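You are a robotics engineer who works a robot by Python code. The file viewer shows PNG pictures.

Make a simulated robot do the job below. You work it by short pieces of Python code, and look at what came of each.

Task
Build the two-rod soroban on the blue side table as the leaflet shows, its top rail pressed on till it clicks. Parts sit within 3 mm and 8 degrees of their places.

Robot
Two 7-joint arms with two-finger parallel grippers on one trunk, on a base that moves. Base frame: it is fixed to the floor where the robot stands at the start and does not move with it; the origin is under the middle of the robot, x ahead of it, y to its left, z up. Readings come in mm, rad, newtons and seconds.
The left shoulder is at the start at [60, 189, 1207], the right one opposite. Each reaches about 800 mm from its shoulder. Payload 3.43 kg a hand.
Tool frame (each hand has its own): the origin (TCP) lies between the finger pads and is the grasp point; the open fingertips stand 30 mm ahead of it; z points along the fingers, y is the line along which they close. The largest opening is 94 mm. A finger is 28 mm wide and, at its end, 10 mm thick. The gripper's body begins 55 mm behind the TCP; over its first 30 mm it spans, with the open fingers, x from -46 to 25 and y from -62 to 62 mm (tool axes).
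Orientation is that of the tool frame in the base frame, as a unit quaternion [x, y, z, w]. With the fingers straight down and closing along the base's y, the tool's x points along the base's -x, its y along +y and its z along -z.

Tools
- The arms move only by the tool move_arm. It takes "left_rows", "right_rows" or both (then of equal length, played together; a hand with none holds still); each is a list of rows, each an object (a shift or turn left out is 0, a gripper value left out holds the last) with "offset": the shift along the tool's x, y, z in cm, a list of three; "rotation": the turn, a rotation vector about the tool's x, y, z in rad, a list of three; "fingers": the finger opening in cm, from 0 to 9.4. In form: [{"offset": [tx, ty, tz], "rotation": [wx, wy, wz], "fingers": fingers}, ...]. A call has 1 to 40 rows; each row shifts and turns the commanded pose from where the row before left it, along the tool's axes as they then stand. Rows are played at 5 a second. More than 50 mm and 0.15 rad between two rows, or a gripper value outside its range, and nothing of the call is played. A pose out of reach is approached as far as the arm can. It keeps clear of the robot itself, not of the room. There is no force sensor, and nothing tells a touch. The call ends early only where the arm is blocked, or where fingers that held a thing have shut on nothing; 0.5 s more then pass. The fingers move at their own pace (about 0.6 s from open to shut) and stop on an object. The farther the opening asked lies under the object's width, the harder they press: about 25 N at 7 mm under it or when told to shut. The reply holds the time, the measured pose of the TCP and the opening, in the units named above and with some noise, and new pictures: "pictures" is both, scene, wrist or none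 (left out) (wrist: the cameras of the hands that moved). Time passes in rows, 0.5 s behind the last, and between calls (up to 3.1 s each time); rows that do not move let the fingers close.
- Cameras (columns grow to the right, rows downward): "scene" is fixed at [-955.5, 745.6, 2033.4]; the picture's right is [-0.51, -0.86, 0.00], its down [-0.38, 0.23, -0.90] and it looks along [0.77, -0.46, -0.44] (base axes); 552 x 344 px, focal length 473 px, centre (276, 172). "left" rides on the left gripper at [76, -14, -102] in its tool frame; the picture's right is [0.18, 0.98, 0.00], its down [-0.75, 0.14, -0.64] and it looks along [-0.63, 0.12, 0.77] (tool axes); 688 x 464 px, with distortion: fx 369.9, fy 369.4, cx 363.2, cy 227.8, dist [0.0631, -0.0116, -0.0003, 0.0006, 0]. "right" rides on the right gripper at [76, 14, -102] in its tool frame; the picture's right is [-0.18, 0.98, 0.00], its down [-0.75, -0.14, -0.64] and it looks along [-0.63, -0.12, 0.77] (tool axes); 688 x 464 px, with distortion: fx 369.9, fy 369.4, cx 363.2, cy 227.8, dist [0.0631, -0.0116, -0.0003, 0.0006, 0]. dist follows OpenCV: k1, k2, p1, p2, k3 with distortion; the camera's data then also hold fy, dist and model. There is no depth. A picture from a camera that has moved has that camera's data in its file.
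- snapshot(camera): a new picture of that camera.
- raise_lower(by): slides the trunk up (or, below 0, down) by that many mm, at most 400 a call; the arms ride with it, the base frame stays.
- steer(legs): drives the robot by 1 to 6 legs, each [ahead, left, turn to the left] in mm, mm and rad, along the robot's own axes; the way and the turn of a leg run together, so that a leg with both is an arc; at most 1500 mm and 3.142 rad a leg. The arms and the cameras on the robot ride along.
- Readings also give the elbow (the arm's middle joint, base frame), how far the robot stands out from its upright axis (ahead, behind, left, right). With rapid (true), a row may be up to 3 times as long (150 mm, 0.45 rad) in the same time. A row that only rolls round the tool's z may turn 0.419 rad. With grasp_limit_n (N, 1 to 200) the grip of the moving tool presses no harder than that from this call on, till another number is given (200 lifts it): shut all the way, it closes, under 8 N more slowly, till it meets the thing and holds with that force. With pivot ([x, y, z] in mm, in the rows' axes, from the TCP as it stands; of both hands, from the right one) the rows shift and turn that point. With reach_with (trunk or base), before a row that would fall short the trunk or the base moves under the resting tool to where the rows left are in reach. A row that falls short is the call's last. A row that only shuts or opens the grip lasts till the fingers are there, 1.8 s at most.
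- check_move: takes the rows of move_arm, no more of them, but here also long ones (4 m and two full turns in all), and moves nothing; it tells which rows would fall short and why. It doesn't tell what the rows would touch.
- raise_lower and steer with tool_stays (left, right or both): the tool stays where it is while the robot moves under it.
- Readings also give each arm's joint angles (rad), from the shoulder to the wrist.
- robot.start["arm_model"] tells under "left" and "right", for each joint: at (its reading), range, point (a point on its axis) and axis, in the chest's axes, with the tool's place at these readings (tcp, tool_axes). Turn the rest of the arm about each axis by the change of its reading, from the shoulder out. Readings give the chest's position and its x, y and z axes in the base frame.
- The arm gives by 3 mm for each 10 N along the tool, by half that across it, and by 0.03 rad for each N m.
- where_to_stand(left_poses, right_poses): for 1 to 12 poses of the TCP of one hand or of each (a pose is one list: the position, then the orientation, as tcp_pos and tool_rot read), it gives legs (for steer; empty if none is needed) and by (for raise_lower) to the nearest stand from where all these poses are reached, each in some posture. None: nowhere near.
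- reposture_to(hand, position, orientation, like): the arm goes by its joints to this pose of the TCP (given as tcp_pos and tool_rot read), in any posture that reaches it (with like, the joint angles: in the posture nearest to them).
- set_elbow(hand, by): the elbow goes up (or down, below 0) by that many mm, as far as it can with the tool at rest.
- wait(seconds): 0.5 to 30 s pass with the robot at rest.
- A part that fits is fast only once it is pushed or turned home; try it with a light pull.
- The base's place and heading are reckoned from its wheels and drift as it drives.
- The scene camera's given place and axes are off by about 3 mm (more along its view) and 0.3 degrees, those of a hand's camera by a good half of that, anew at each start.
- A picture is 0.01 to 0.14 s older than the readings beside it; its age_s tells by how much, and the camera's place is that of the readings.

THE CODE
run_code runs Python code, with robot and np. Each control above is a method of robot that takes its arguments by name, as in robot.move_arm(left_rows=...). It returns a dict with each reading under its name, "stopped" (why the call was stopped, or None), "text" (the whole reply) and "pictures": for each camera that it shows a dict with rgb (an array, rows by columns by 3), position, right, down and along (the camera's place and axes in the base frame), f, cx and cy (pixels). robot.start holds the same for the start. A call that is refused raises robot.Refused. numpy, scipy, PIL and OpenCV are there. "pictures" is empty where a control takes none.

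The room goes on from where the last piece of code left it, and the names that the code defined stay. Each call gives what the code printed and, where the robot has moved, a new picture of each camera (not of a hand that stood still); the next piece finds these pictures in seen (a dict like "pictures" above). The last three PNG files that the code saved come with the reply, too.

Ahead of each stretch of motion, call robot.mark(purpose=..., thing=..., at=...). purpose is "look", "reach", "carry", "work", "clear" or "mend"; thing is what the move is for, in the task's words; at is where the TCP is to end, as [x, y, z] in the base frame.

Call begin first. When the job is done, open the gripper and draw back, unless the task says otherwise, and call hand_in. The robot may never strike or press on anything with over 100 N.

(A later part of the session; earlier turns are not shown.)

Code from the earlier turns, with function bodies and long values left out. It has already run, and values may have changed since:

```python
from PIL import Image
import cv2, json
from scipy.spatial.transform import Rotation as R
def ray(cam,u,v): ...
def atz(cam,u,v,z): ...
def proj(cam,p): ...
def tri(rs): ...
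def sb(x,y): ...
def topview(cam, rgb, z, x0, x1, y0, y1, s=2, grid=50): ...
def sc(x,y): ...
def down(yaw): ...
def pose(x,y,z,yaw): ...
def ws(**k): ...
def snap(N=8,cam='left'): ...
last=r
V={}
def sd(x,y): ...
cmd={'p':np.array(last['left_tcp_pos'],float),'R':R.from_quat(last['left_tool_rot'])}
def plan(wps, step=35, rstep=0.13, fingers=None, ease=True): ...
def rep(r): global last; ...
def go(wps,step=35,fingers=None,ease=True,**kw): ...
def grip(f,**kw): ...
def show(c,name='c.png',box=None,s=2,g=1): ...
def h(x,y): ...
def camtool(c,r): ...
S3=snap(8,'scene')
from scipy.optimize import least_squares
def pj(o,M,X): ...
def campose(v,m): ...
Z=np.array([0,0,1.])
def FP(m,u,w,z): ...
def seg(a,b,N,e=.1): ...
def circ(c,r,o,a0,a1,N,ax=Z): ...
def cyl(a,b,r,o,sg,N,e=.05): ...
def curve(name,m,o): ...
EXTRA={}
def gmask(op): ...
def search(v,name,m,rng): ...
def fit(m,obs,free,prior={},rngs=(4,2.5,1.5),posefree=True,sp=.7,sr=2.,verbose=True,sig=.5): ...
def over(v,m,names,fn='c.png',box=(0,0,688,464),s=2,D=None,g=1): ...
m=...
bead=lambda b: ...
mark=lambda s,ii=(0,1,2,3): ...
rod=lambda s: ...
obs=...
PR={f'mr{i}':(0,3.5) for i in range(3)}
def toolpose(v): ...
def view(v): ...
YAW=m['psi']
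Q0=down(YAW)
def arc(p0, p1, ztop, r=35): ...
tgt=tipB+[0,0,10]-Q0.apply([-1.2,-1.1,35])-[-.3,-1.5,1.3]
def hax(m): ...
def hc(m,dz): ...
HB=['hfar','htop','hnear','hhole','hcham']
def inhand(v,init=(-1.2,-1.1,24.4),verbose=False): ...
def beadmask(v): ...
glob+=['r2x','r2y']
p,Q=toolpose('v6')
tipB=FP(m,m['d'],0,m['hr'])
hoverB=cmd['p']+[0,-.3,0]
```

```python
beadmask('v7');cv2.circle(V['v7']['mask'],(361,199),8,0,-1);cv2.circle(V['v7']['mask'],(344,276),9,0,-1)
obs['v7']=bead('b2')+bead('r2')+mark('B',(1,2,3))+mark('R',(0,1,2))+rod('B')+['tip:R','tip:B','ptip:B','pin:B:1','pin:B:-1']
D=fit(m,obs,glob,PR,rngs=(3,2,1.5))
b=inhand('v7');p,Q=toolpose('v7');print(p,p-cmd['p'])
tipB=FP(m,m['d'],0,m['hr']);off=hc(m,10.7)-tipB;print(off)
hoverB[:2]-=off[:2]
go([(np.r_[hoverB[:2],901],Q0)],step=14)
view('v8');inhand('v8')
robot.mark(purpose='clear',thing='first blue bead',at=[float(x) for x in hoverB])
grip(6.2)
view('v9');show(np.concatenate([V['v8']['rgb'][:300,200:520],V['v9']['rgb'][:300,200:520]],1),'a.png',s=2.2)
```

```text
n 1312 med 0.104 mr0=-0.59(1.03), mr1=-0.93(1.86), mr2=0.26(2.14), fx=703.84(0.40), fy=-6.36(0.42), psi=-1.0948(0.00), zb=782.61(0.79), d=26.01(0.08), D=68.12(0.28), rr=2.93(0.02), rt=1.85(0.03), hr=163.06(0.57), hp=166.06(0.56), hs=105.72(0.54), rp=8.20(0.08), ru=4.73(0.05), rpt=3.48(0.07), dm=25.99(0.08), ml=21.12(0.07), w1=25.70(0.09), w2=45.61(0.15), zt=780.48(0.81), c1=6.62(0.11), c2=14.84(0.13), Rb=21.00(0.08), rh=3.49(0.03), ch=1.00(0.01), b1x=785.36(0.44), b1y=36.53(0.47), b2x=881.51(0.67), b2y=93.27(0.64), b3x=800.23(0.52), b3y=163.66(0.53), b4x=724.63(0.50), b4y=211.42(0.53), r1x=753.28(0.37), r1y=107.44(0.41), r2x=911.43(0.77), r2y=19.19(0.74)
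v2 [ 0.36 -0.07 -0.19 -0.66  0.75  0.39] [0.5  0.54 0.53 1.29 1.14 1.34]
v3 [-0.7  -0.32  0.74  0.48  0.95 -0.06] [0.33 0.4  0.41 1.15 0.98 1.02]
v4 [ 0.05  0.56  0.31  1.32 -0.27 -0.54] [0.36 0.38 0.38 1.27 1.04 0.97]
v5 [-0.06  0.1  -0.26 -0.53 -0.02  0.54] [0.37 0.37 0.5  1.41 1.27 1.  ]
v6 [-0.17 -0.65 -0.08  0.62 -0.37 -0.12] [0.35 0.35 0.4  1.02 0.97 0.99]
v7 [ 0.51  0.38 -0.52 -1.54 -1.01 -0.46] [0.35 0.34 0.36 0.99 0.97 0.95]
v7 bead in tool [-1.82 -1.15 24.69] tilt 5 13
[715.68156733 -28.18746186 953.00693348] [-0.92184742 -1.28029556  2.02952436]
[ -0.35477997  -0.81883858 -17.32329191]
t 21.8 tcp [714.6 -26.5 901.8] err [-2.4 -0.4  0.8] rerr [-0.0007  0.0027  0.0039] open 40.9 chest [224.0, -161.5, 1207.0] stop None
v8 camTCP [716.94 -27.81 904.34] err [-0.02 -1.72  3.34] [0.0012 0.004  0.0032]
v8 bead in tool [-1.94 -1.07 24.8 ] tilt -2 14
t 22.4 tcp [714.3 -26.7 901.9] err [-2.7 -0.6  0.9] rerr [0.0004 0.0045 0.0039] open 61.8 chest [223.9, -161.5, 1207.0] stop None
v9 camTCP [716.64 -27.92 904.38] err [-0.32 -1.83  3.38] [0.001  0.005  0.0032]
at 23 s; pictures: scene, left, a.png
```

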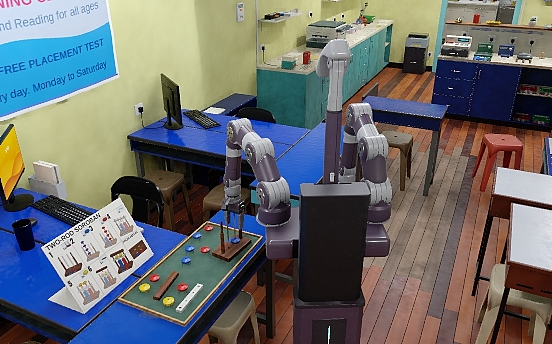

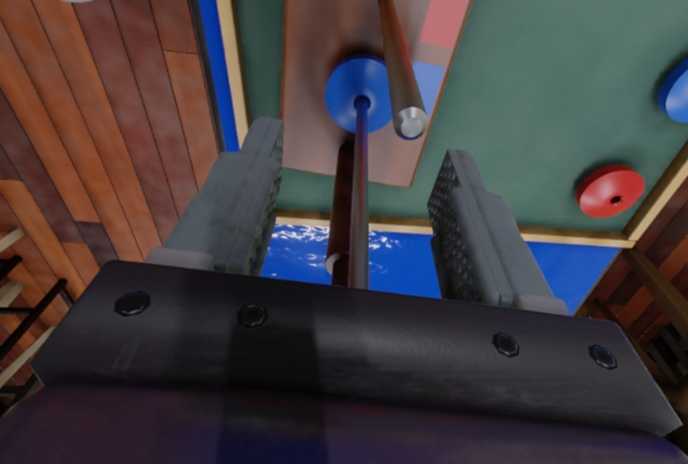

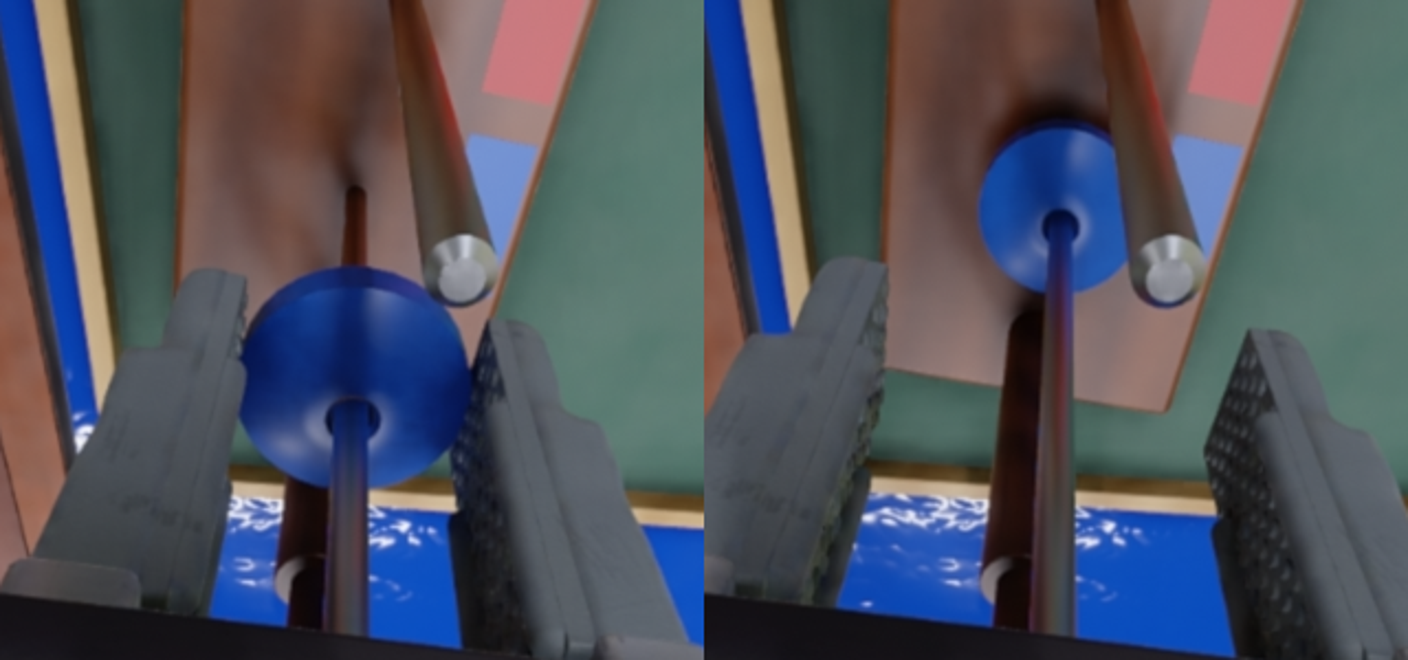

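```python
obs['v9']=bead('r2')+mark('B',(2,))+mark('R',(0,1,2))+['tip:R','rod:R:1','rod:R:-1','rod:B:1:25:150','rod:B:-1:25:150']
D=fit(m,obs,glob,PR,rngs=(4,3,2,1.5))
def cc(v):
    o,M=campose(v,m);c=dict(V[v]);c.update(position=o,right=M[:,0],down=M[:,1],along=M[:,2]);return c
print('tray corner top outer',tri([ray(cc('v6'),*h(1168,378)),ray(cc('v9'),633,247.5),ray(cc('v7'),604,211),ray(cc('v3'),*h(1032,413))]))
a=[topview(cc(v),V[v]['rgb'],766,761,1000,-60,220,2.4,20) for v in('v3','v4')]
Image.fromarray(np.concatenate(a,1)).save('a.png')
Image.fromarray(topview(cc('v1'),V['v1']['rgb'],766,401,800,150,600,2.4,20)).save('b.png')
```

```text
n 1459 med 0.104 mr0=-0.81(0.96), mr1=-1.00(1.80), mr2=-0.33(2.09), fx=703.89(0.37), fy=-6.41(0.38), psi=-1.0942(0.00), zb=783.10(0.76), d=25.99(0.08), D=68.12(0.28), rr=2.95(0.02), rt=1.83(0.02), hr=162.96(0.56), hp=165.84(0.55), hs=105.61(0.53), rp=8.19(0.08), ru=4.72(0.05), rpt=3.47(0.07), dm=25.97(0.08), ml=21.11(0.07), w1=25.73(0.09), w2=45.35(0.14), zt=780.84(0.78), c1=6.60(0.10), c2=14.86(0.13), Rb=20.97(0.07), rh=3.47(0.03), ch=1.00(0.01), b1x=785.36(0.42), b1y=36.46(0.44), b2x=881.39(0.65), b2y=93.20(0.61), b3x=800.13(0.52), b3y=163.44(0.52), b4x=724.58(0.50), b4y=211.16(0.52), r1x=753.25(0.36), r1y=107.28(0.39), r2x=911.32(0.75), r2y=19.22(0.71)
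v2 [ 0.45 -0.17 -0.11 -0.64  0.54  0.05] [0.49 0.54 0.53 1.26 1.11 1.29]
v3 [-0.63 -0.44  0.92  0.81  0.93 -0.13] [0.31 0.39 0.4  1.11 0.94 0.98]
v4 [ 0.16  0.69  0.52  0.63 -0.08 -0.87] [0.35 0.37 0.35 1.25 1.   0.92]
v5 [ 0.02  0.06  0.03 -0.68  0.23  0.31] [0.35 0.35 0.48 1.39 1.25 0.95]
v6 [-0.09 -0.72  0.07  0.86 -0.48 -0.02] [0.32 0.32 0.39 0.97 0.91 0.94]
v7 [ 0.61  0.28 -0.28 -1.18 -0.99 -0.36] [0.31 0.31 0.33 0.92 0.89 0.89]
v9 [-0.51  0.31 -1.15 -0.25 -0.06  0.89] [0.31 0.31 0.33 1.01 0.89 0.96]
tray corner top outer (array([987.70890165,   1.86951124, 762.40010228]), [1.4175670556412356, 2.1758696344103234, 1.4336706011165035, 4.4194113703819635])
at 23 s; pictures: a.png, b.png
```

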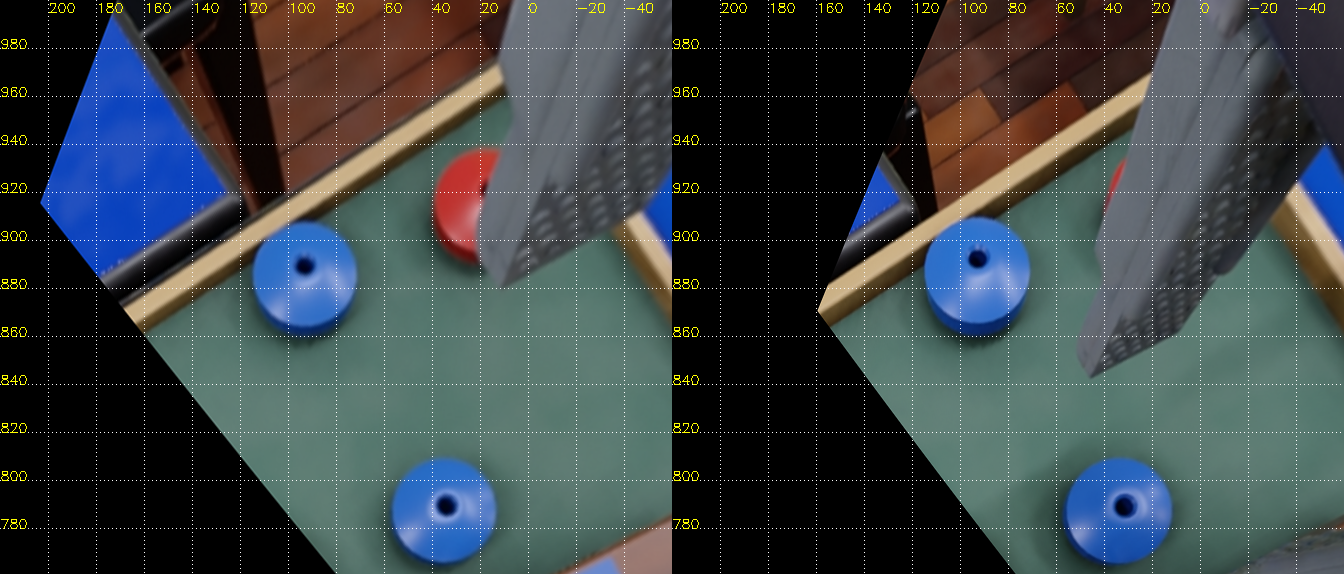

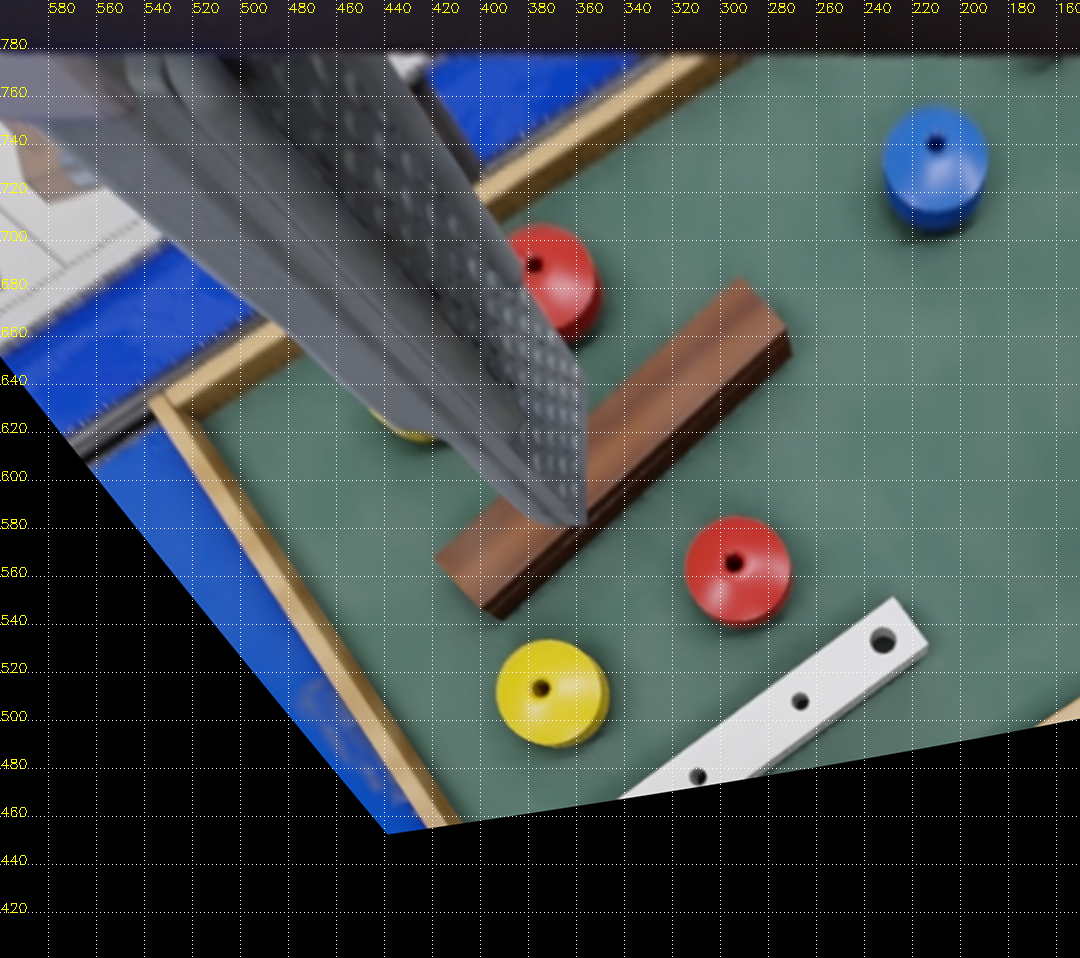

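```python
def over_path(p0,y0,p1,y1,ztop=1003,r0=18,r1=45,turn=(0.1,0.8)):
    # up, across, down with rounded corners; yaw turned between the given fractions of the way
    p0=np.array(p0,float);p1=np.array(p1,float);d=(p1-p0)*[1,1,0];L=np.linalg.norm(d);d/=L
    r0=min(r0,L*.45);r1=min(r1,L-r0)
    pts=[p0]+[np.r_[p0[:2],ztop-r0]+d*r0*(1-np.cos(a))+Z*r0*np.sin(a) for a in np.linspace(0,np.pi/2,5)]
    pts+=[np.r_[p1[:2],ztop-r1]-d*r1*(1-np.cos(a))+Z*r1*np.sin(a) for a in np.linspace(np.pi/2,0,7)]+[p1]
    return withyaw(pts,y0,y1,turn)
def withyaw(pts,y0,y1,turn):
    pts=np.array(pts);s=np.r_[0,np.cumsum(np.linalg.norm(np.diff(pts,axis=0),axis=1)+1e-6)];s/=s[-1]
    ss=np.linspace(0,1,81)[1:]
    return [(np.array([np.interp(x,s,pts[:,k]) for k in range(3)]),down(y0+(y1-y0)*np.clip((x-turn[0])/(turn[1]-turn[0]),0,1))) for x in ss]
E=np.array([-.7,-1.1,2.0]);F=np.array([-.8,-1.1,0])
def gp(b): return np.array([m[b+'x'],m[b+'y'],793.6])-Q0.apply(F)-E
def trace(wps,step):
    rows,p,Q=plan(wps,step);p=cmd['p'].copy();Q=cmd['R'];o=[]
    for r in rows:
        p=p+Q.apply(np.array(r['offset'])*10);Q=Q*R.from_rotvec(r['rotation']);o.append(np.r_[p,(Q*down(0).inv()).as_rotvec()[2]])
    return rows,np.array(o)
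np.set_printoptions(suppress=True,precision=2,linewidth=150)
for b,y in(('b2',.5),('r2',0),('r2',YAW)):
    rows,o=trace(over_path(cmd['p'],YAW,gp(b),y,r1=110,turn=(.2,.88)),30)
    if b=='b2':print(o)
    print(b,robot.check_move(left_rows=rows)['text'])
```

```text
[[ 716.96  -26.09  915.33   -1.1 ]
 [ 716.96  -26.09  943.99   -1.1 ]
 [ 716.96  -26.09  972.65   -1.1 ]
 [ 722.05  -22.35  998.43   -1.06]
 [ 740.94   -8.49 1003.     -0.94]
 [ 760.72    6.02 1003.     -0.81]
 [ 780.5    20.53 1003.     -0.69]
 [ 800.22   35.   1001.99   -0.56]
 [ 819.64   49.25  997.88   -0.44]
 [ 837.79   62.57  988.24   -0.32]
 [ 853.66   74.21  973.69   -0.19]
 [ 866.42   83.57  955.11   -0.07]
 [ 875.62   90.32  933.62    0.06]
 [ 880.87   94.18  910.18    0.18]
 [ 882.7    95.52  885.8     0.3 ]
 [ 882.7    95.52  861.27    0.43]
 [ 882.7    95.52  834.59    0.5 ]
 [ 882.7    95.52  805.93    0.5 ]
 [ 882.7    95.52  791.6     0.5 ]]
b2 every row is in reach
r2 every row is in reach
r2 every row is in reach
at 23 s; pictures: scene
```

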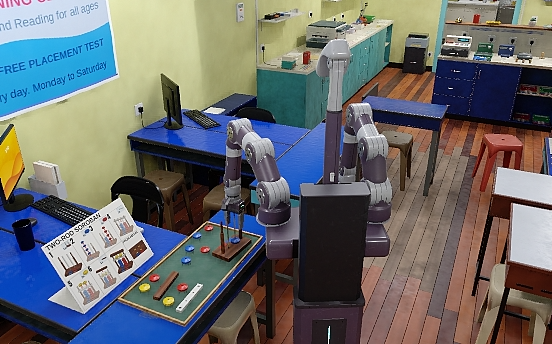

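```python
cur={'yaw':YAW}
def reach(b,yaw,thing,op=5.8,r1=110,turn=(.2,.88),tgt=None):
    g=gp(b) if tgt is None else tgt
    robot.mark(purpose='reach',thing=thing,at=[float(x) for x in gp(b)])
    go(over_path(cmd['p'],cur['yaw'],g,yaw,r1=r1,turn=turn),step=30,fingers=op);cur['yaw']=yaw
    view('p'+b)
    if tgt is None:
        x=inhand('p'+b);over('p'+b,m,HB,'a.png',(180,40,560,300),3);return x
reach('b2',.5,'second blue bead')
```

```text
t 26.9 tcp [881.   93.3 791.9] err [-1.7 -2.2  0.3] rerr [-0.  0.  0.] open 57.6 chest [223.2, -160.3, 1206.6] stop None
pb2 camTCP [881.7   94.83 793.86] err [-0.99 -0.69  2.26] [-0.  0.  0.]
pb2 bead in tool [-0.4  -2.66 24.38] tilt -6 -3
at 27 s; pictures: scene, left, a.png
```

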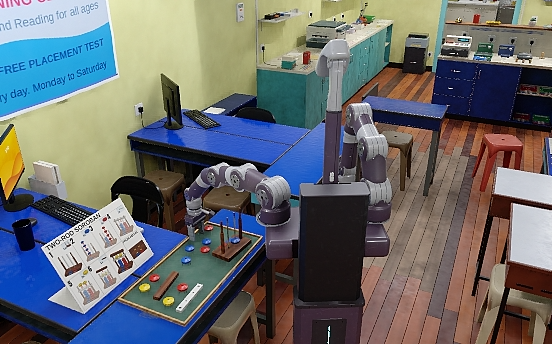

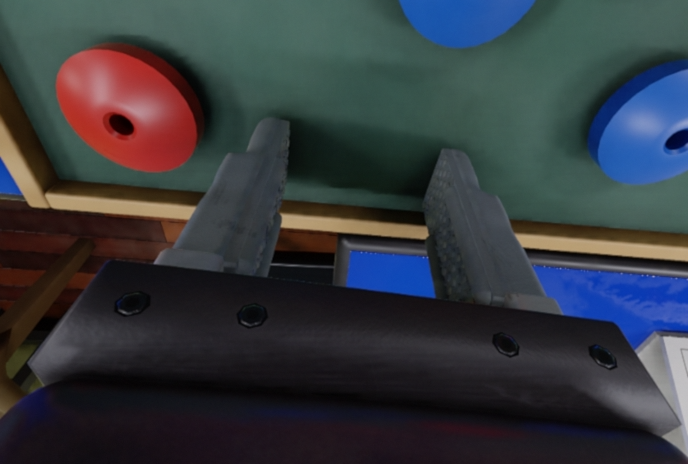

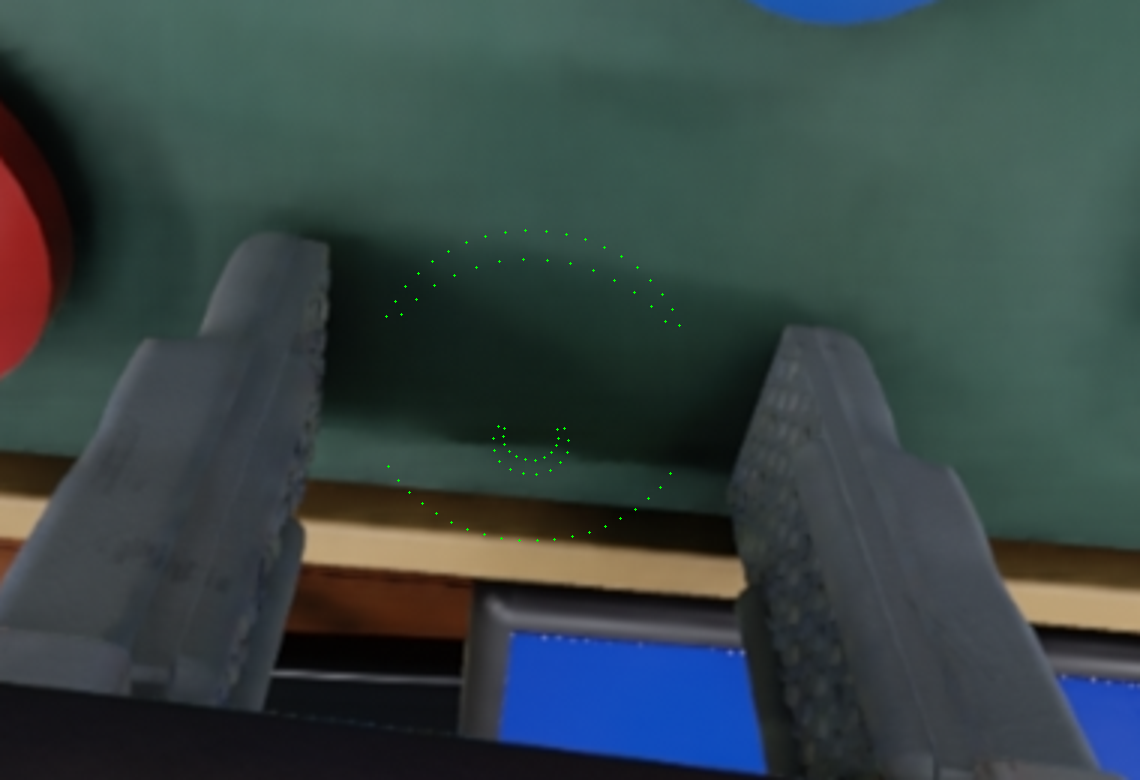

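```python
c=cc('pb2')
print('red',atz(c,120,125,780),'blue right',atz(c,680,139,780))
pts=np.array([atz(c,*p,774) for p in [(400,2),(420,34),(462,47),(505,33),(533,3)]]);print(pts)
f=least_squares(lambda x:np.linalg.norm(pts[:,:2]-x,axis=1)-21,pts[:,:2].mean(0)-[10,5]);print(f.x,f.fun)
S4=snap(8,'scene');show(np.concatenate([S3['rgb'][190:290,150:260],S4['rgb'][190:290,150:260]],1),'b.png',s=6.5)
print(last['text'])
```

```text
red [914.    18.37 780.  ] blue right [801.14 163.83 780.  ]
[[830.45  65.86 774.  ]
 [832.51  75.96 774.  ]
 [827.02  88.33 774.  ]
 [816.72  95.26 774.  ]
 [807.38  95.1  774.  ]]
[811.42  74.64] [-0.05  0.13 -0.25  0.29 -0.15]
t: 26.9
left_tcp_pos: [881.0, 93.3, 791.9]
left_tool_rot: [-0.248, 0.969, 0.0, -0.002]
left_opening: 57.6
left_joint angles: [0.737, 1.532, 0.103, 0.735, 0.003, 0.775, 0.271]
left_elbow: [669.6, 43.4, 1170.3]
right_tcp_pos: [439.2, -434.4, 967.2]
right_tool_rot: [0.251, 0.968, -0.001, -0.002]
right_opening: 93.8
right_joint angles: [-0.208, 0.33, 0.52, 2.143, 0.002, 0.148, 0.206]
right_elbow: [367.4, -413.3, 1435.3]
left joints allow a turn about the tool's z of: [3.142, -2.618]
trunk travel left (down, up): [-779.0, 211.0]
robot x, y, heading: [219.5, -159.8, -0.504]
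stands out: [508.0, 250.0, 599.0, 265.0]
chest position: [223.2, -160.3, 1206.6]
chest axes: [[0.8739, -0.4861, -0.0016], [0.4861, 0.8739, -0.0013], [0.002, 0.0003, 1.0]]
at 27 s; pictures: b.png
```

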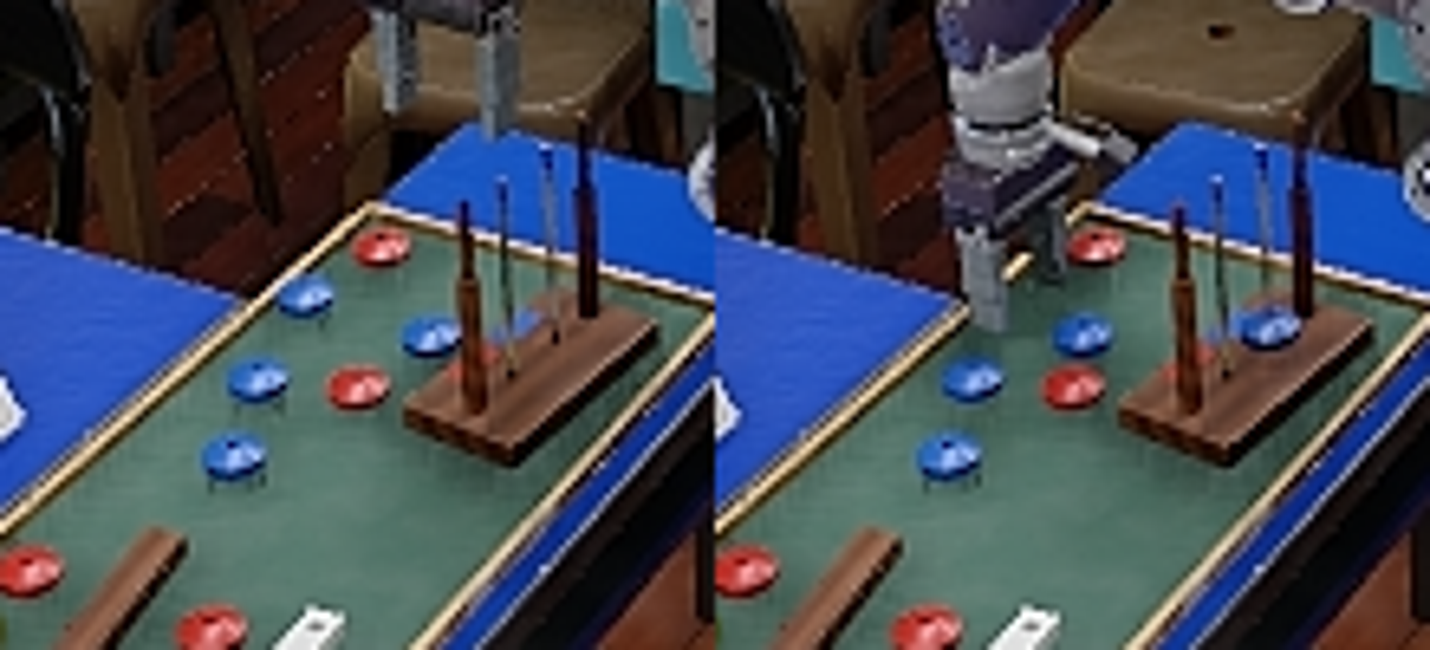

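```python
m['b5x'],m['b5y']=809.8,74.7
robot.mark(purpose='mend',thing='second blue bead',at=[float(x) for x in gp('b5')])
go(over_path(cmd['p'],cur['yaw'],gp('b5')+[0,0,40],YAW,ztop=850,r0=25,r1=18,turn=(.2,.95)),step=25);cur['yaw']=YAW
view('hb5')
def locate(v,b,show_=True):
    x0=np.array([m[b+'x'],m[b+'y']])
    D=fit(m,{v:bead(b)},[b+'x',b+'y'],posefree=False,rngs=(8,4,2),verbose=True)
    print('shift',np.array([m[b+'x'],m[b+'y']])-x0)
    if show_: over(v,m,bead(b),'a.png',(100,0,640,300),2)
locate('hb5','b5')
```

```text
t 30.4 tcp [810.7  76.4 832.7] err [-0.4 -0.6  1.1] rerr [-0.  0. -0.] open 57.6 chest [223.6, -161.0, 1207.4] stop None
hb5 camTCP [809.28  75.49 834.17] err [-1.83 -1.52  2.57] [-0.  0. -0.]
n 44 med 0.084 b5x=809.15(0.06), b5y=74.16(0.06)
shift [-0.65 -0.54]
at 30 s; pictures: scene, left, a.png
```

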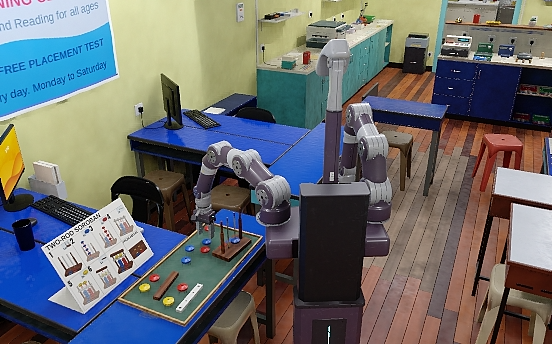

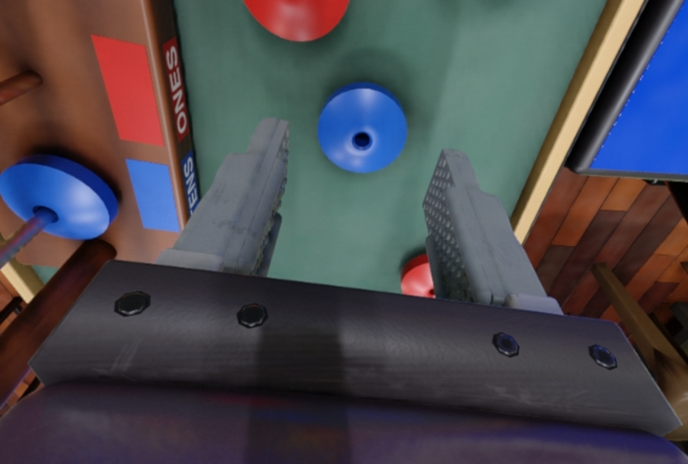

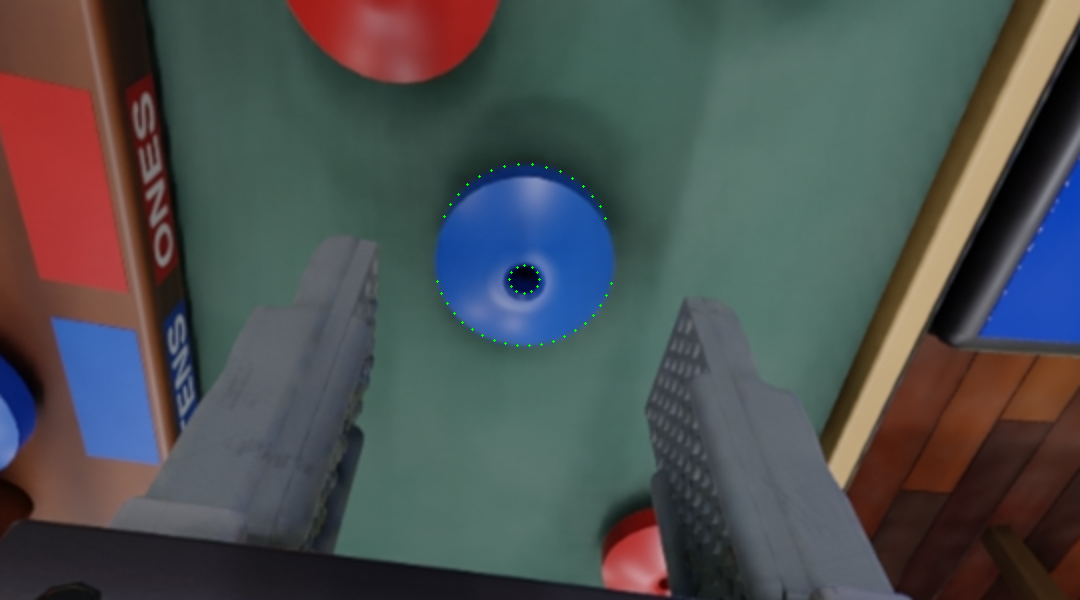

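```python
np.set_printoptions(suppress=True,precision=3,linewidth=150)
def pick(b,v):
    p,Q=toolpose(v);d=np.array([m[b+'x'],m[b+'y'],0])-(p+Q.apply(F+[0,0,24]));
    go([(np.r_[(cmd['p']+d)[:2],791.3],cmd['R'])],step=20)
    r=grip(0,grasp_limit_n=12);view('g'+b)
    assert 38<r['left_opening']<43, 'no bead'
    cur['b']=inhand('g'+b)
def framefit(v,names,rngs=(4,2.5,1.5)):
    fit(m,{v:names},[],rngs=rngs,sp=1.0,sr=1.5)
def align(v,side,names):
    beadmask(v);framefit(v,names);cur['b']=inhand(v,cur['b'])
    tip=FP(m,m['d']*(1 if side=='B' else -1),0,m['hr']);off=hc(m,16)-tip
    p,Q=toolpose(v);print('cmd err',p-cmd['p'],'OFFSET',off)
    over(v,m,names+HB,'a.png',(250,0,490,260),4);cur['off']=off
    return off
def carry(side,thing,v,names,r=90,turn=(.15,.85)):
    tip=FP(m,m['d']*(1 if side=='B' else -1),0,m['hr'])
    tgt=tip+[0,0,8]-Q0.apply(cur['b']+[0,0,10.7])-[-.8,-1.2,2.3]
    robot.mark(purpose='carry',thing=thing,at=[float(tgt[0]),float(tgt[1]),901.])
    go(over_path(cmd['p'],cur['yaw'],tgt,YAW,ztop=1001,r0=r,r1=10,turn=turn),step=32);cur['yaw']=YAW
    view(v);return align(v,side,names)
def thread(thing,v,zend=901,op=5.8):
    off=cur['off'];assert np.linalg.norm(off[:2])<3
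    xy=cmd['p'][:2]-off[:2];z=cmd['p'][2]
    zs=[z-3,z-7,z-12,z-19,z-28]+list(np.linspace(z-28,zend,6)[1:] if zend<925 else np.linspace(z-28,zend,4)[1:])
    rows=[];p=cmd['p']
    for zz in zs:
        q=np.r_[xy,zz];rows.append({'offset':[float(x) for x in cmd['R'].inv().apply(q-p)/10]});p=q
    r=robot.move_arm(left_rows=rows);cmd['p']=p;rep(r);assert not r['stopped']
    view(v);b=inhand(v,cur['b']);show(V[v],'b.png',(200,0,520,300),2)
    assert np.linalg.norm(b-cur['b'])<1.5 and abs(r['left_tcp_pos'][2]-zend)<4.5,'bead shifted'
    robot.mark(purpose='clear',thing=thing,at=[float(xy[0]),float(xy[1]),990.])
    grip(op);view(v+'o')
    show(np.concatenate([V[v]['rgb'][:300,200:520],V[v+'o']['rgb'][:300,200:520]],1),'b.png',s=2)
NB=mark('B',(0,1,2))+mark('R',(0,1,2))+['tip:R','ptip:B','rod:B:1:70:150','rod:B:-1:70:150']
robot.mark(purpose='reach',thing='second blue bead',at=[float(x) for x in gp('b5')])
pick('b5','hb5')
carry('B','second blue bead','cb5',NB,r=70)
```

```text
t 31.5 tcp [810.2  76.2 793.4] err [-1.4 -0.7  2.1] rerr [-0.003  0.002  0.001] open 57.6 chest [223.5, -161.0, 1207.4] stop None
t 33.0 tcp [810.6  75.9 793.6] err [-1.  -1.   2.3] rerr [0.004 0.002 0.001] open 40.9 chest [223.2, -160.9, 1207.4] stop None
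gb5 camTCP [809.84  75.97 793.51] err [-1.78 -0.97  2.21] [0.004 0.004 0.004]
gb5 bead in tool [-1.52 -1.19 24.15] tilt -7 -7
t 35.8 tcp [716.6 -26.  989.3] err [-0.4  0.4  2.7] rerr [0.    0.004 0.004] open 40.8 chest [223.4, -161.2, 1207.4] stop None
cb5 camTCP [716.2  -27.12 989.29] err [-0.78 -0.72  2.67] [0.001 0.004 0.002]
n 87 med 0.169 
cb5 [ 0.97  0.01 -0.17 -0.48  0.16 -0.89] [0.13 0.14 0.32 0.74 0.62 1.14]
cb5 bead in tool [-1.76 -1.14 24.41] tilt -12 -3
cmd err [ 0.119 -0.803  2.525] OFFSET [ 1.041  0.234 13.403]
at 36 s; pictures: scene, left, a.png
```

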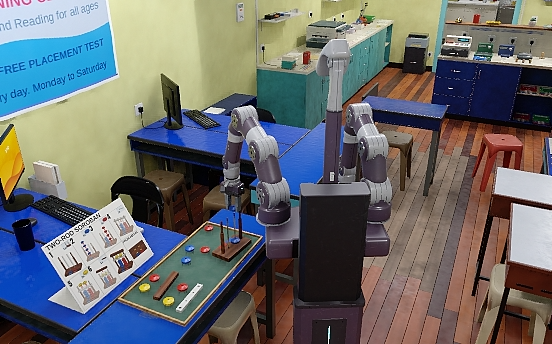

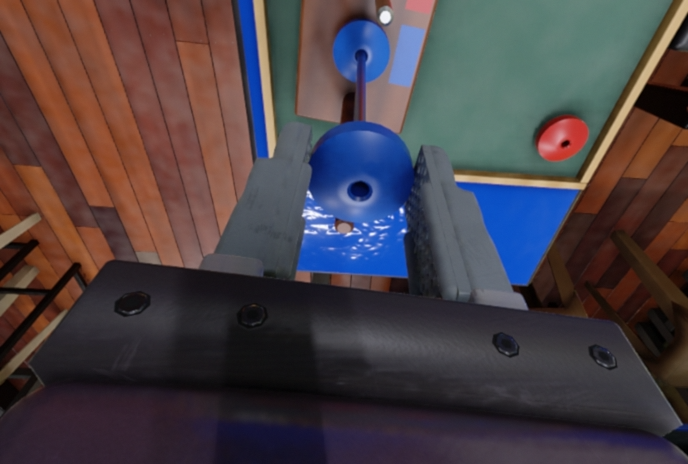

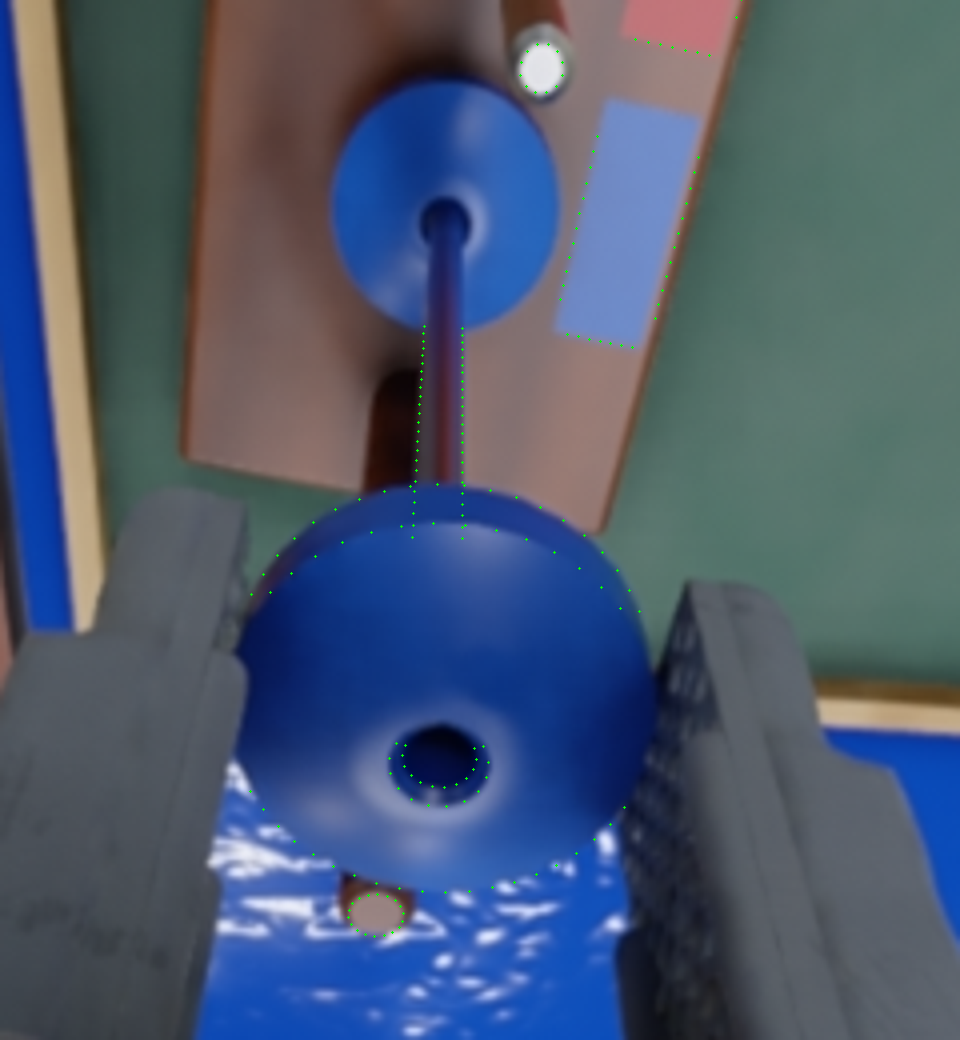

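```python
DR=np.array([-.4,-.5,0])
cur['off']=cur['off']+DR
thread('second blue bead','tb5')
def hover(b,yaw,thing,op=5.8,r1=110,turn=(.2,.95),dz=45):
    reach(b,yaw,thing,op,r1,turn,tgt=gp(b)+[0,0,dz]);locate('p'+b,b)
hover('b3',YAW,'third blue bead')
```

```text
t 38.2 tcp [713.9 -26.9 903.2] err [-2.4 -0.8  2.2] rerr [-0.001  0.003  0.004] open 40.8 chest [223.2, -161.4, 1207.4] stop None
tb5 camTCP [715.67 -27.35 904.08] err [-0.66 -1.21  3.08] [-0.     0.001  0.003]
tb5 bead in tool [-1.96 -1.09 24.7 ] tilt -19 5
t 38.8 tcp [713.5 -27.1 903.2] err [-2.8 -1.   2.2] rerr [0.002 0.003 0.004] open 57.8 chest [223.6, -161.1, 1208.2] stop None
tb5o camTCP [715.24 -27.67 904.13] err [-1.1  -1.53  3.13] [-0.     0.002  0.003]
t 42.5 tcp [800.  165.4 838.2] err [-1.4 -0.4  1.6] rerr [-0.002  0.004  0.004] open 57.8 chest [223.1, -159.9, 1208.7] stop None
pb3 camTCP [799.46 164.19 839.08] err [-1.98 -1.57  2.48] [-0.     0.005  0.002]
n 45 med 0.11 b3x=800.05(0.06), b3y=162.43(0.06)
shift [-0.076 -1.019]
at 42 s; pictures: scene, left, b.png, a.png
```

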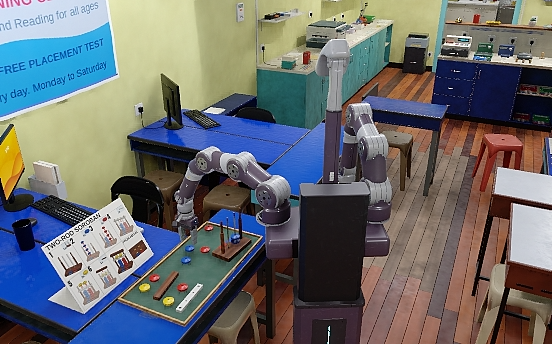

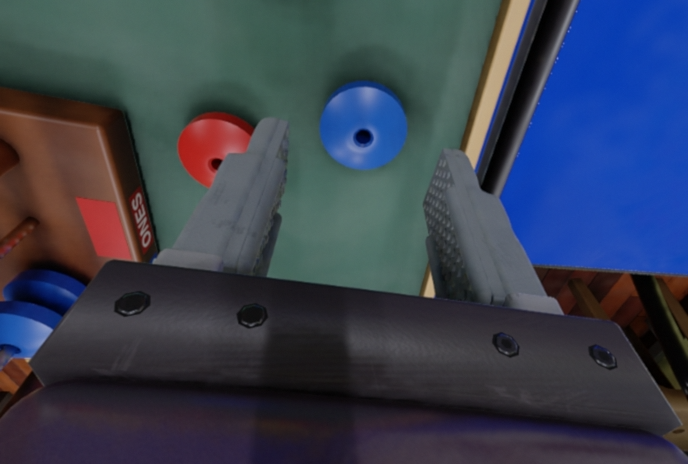

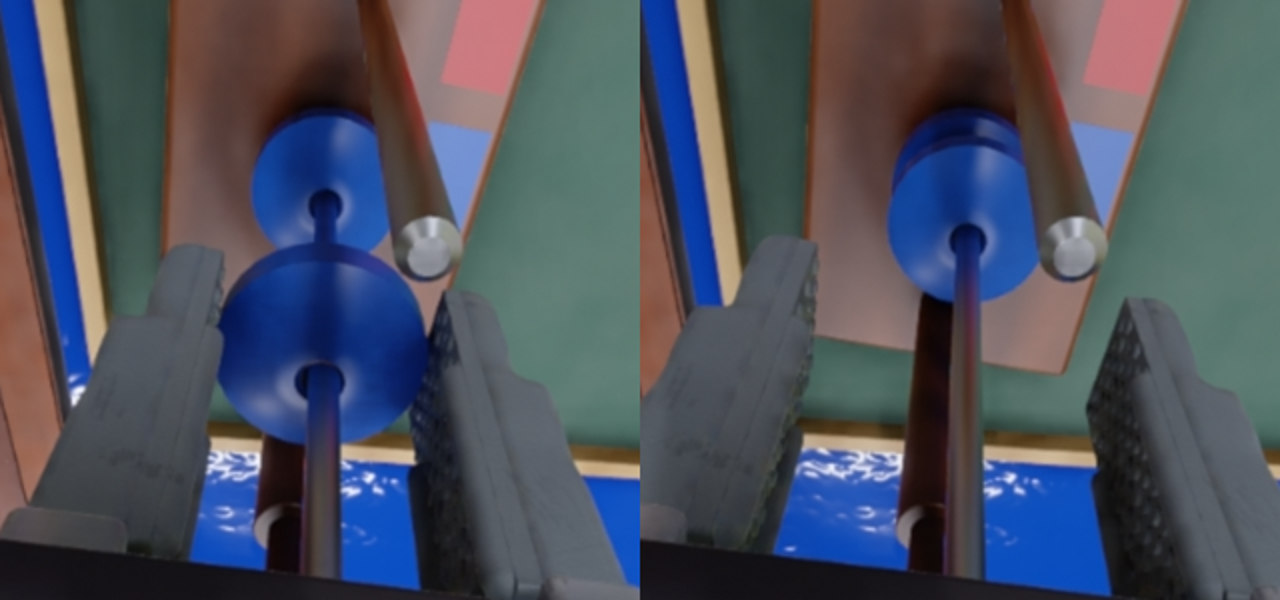

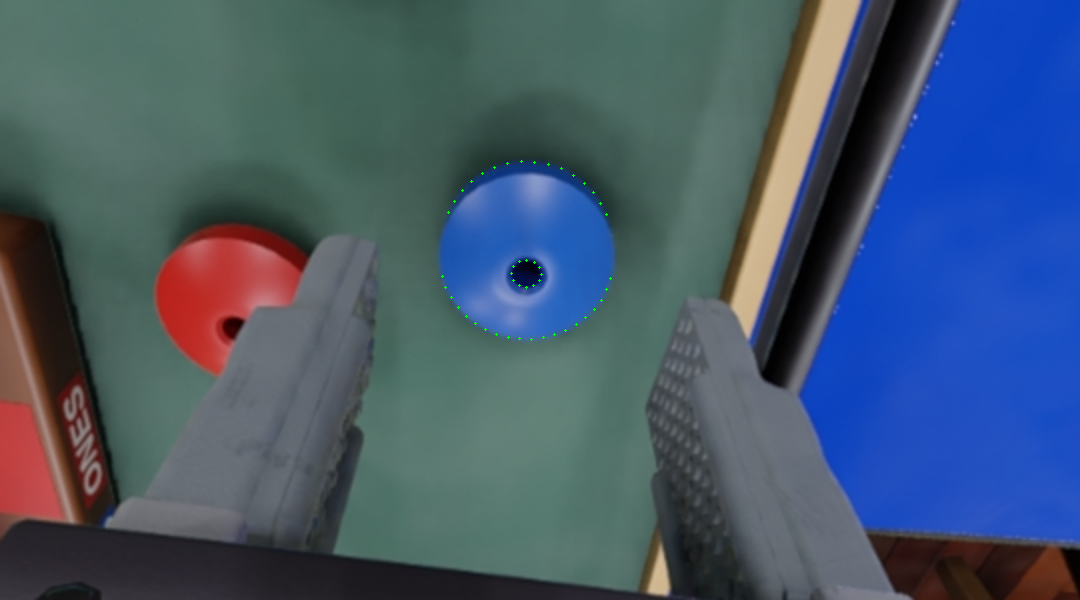

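```python
pick('b3','pb3')
NB=mark('B',(0,1,2))+mark('R',(0,1,2))+['tip:R','ptip:B','rod:B:1:85:150','rod:B:-1:85:150']
carry('B','third blue bead','cb3',NB,r=110)
```

```text
t 43.7 tcp [799.4 164.1 793.1] err [-3.4 -1.1  1.8] rerr [-0.002  0.004  0.004] open 57.8 chest [223.0, -159.9, 1208.7] stop None
t 45.3 tcp [799.7 164.6 792.7] err [-3.1 -0.6  1.4] rerr [0.    0.004 0.004] open 40.9 chest [222.9, -159.9, 1208.7] stop None
gb3 camTCP [800.34 164.01 792.75] err [-2.42 -1.21  1.45] [-0.     0.004  0.003]
gb3 bead in tool [-0.06 -1.2  23.5 ] tilt 1 8
t 48.6 tcp [717.8 -29.  987.7] err [ 0.1 -1.3  1.7] rerr [0.    0.004 0.004] open 40.9 chest [223.4, -160.0, 1209.3] stop None
cb3 camTCP [717.84 -28.26 988.48] err [ 0.19 -0.56  2.53] [0.001 0.004 0.001]
n 78 med 0.114 
cb3 [ 0.68 -1.07 -1.35 -0.4  -0.26 -0.07] [0.14 0.15 0.34 0.76 0.66 1.14]
cb3 bead in tool [-0.26 -1.17 23.62] tilt -3 13
cmd err [ 0.891 -1.671  1.217] OFFSET [ 1.745 -0.701 12.23 ]
at 49 s; pictures: scene, left, a.png
```

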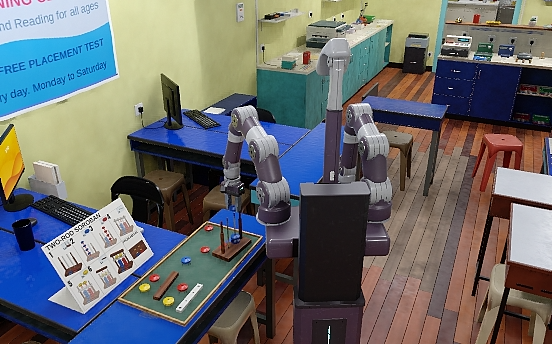

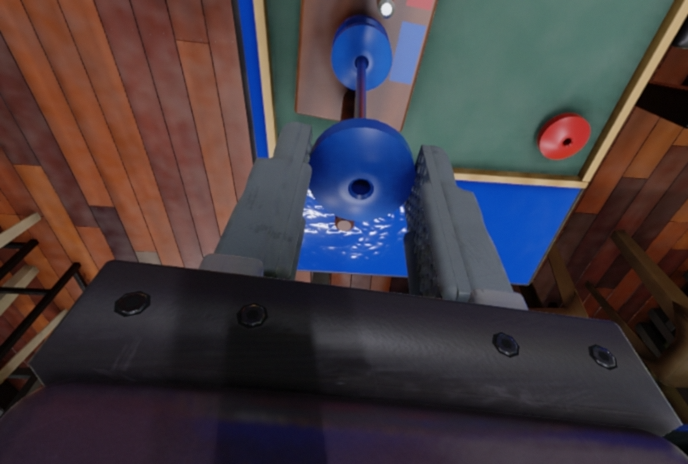

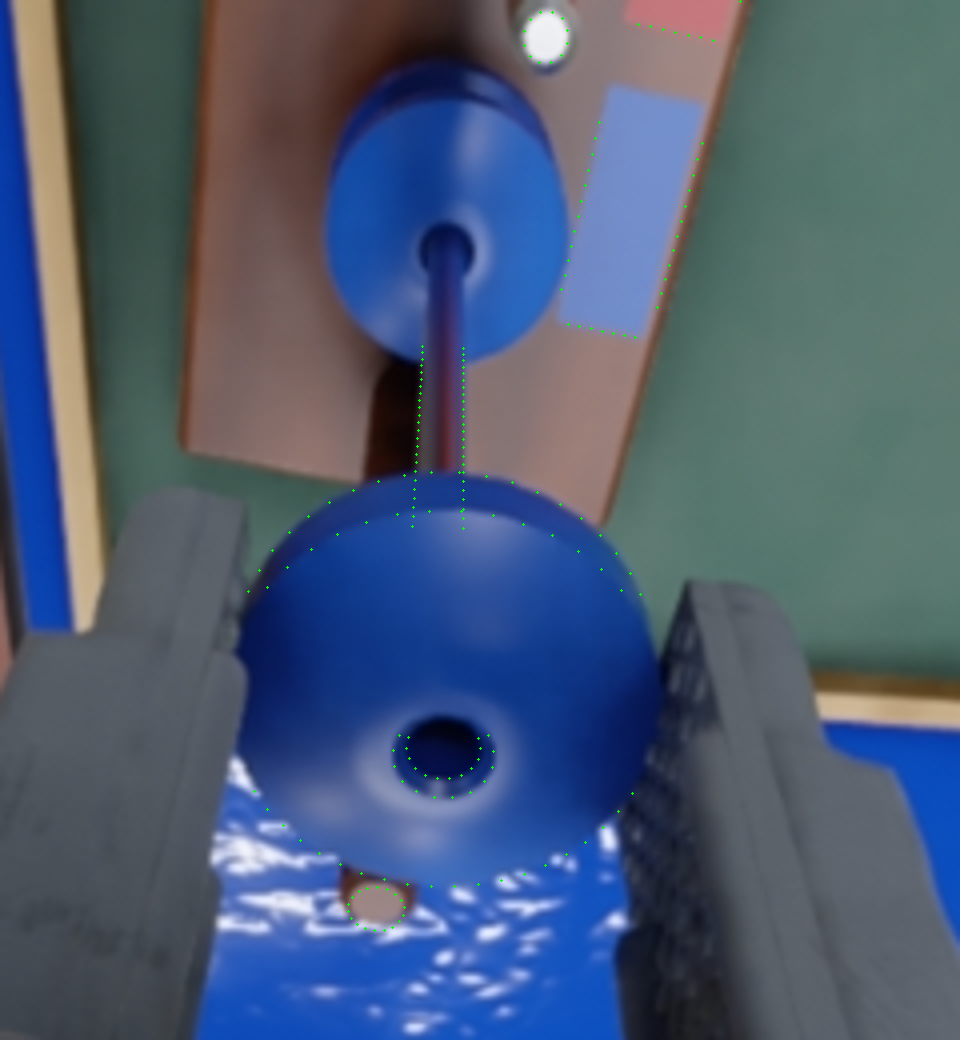

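```python
NT=mark('B',(2,))+mark('R',(0,1,2))+['tip:R','rod:R:1','rod:R:-1','rod:B:1:95:150','rod:B:-1:95:150']
def deep(v,names=NT):
    framefit(v,names,(6,4,2,1.5));p,Q=toolpose(v);print(v,'err at depth',p-V[v]['cmd'][0])
for v in('v9','tb5o'):deep(v)
cur['off']=np.array([1.1,-.9,0])
thread('third blue bead','tb3');deep('tb3o')
hover('b4',YAW,'fourth blue bead')
```

```text
n 122 med 0.106 
v9 [-0.53  0.3  -1.13 -0.18 -0.13  1.19] [0.13 0.11 0.29 0.72 0.52 0.88]
v9 err at depth [-0.765 -1.49   2.269]
n 115 med 0.133 
tb5o [ 0.08 -0.34 -0.44 -0.26  1.15  0.52] [0.14 0.11 0.29 0.76 0.53 0.96]
tb5o err at depth [-1.099 -1.878  2.65 ]
t 51.0 tcp [715.5 -28.2 903. ] err [-1.1 -1.4  2. ] rerr [ 0.002 -0.001  0.001] open 40.9 chest [223.2, -161.2, 1210.1] stop None
tb3 camTCP [715.54 -28.47 905.17] err [-1.01 -1.66  4.17] [0.001 0.002 0.003]
tb3 bead in tool [-0.48 -1.11 24.03] tilt -6 13
t 51.8 tcp [714.1 -28.1 902.9] err [-2.5 -1.3  1.9] rerr [0.    0.    0.001] open 57.7 chest [222.8, -160.9, 1210.0] stop None
tb3o camTCP [713.98 -26.71 903.76] err [-2.57  0.09  2.76] [-0.     0.003  0.004]
n 119 med 0.107 
tb3o [ 1.61 -0.26 -0.28 -1.12 -0.62  0.66] [0.14 0.12 0.29 0.78 0.52 0.92]
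tb3o err at depth [-0.856 -0.254  2.583]
t 55.6 tcp [724.2 213.6 838.3] err [-1.7  0.1  1.7] rerr [-0.003  0.002  0.001] open 57.7 chest [222.7, -160.2, 1211.6] stop None
pb4 camTCP [724.35 212.35 838.88] err [-1.54 -1.13  2.28] [-0.001  0.002  0.003]
n 43 med 0.13 b4x=724.86(0.07), b4y=211.03(0.06)
shift [ 0.28  -0.126]
at 56 s; pictures: scene, left, b.png, a.png
```

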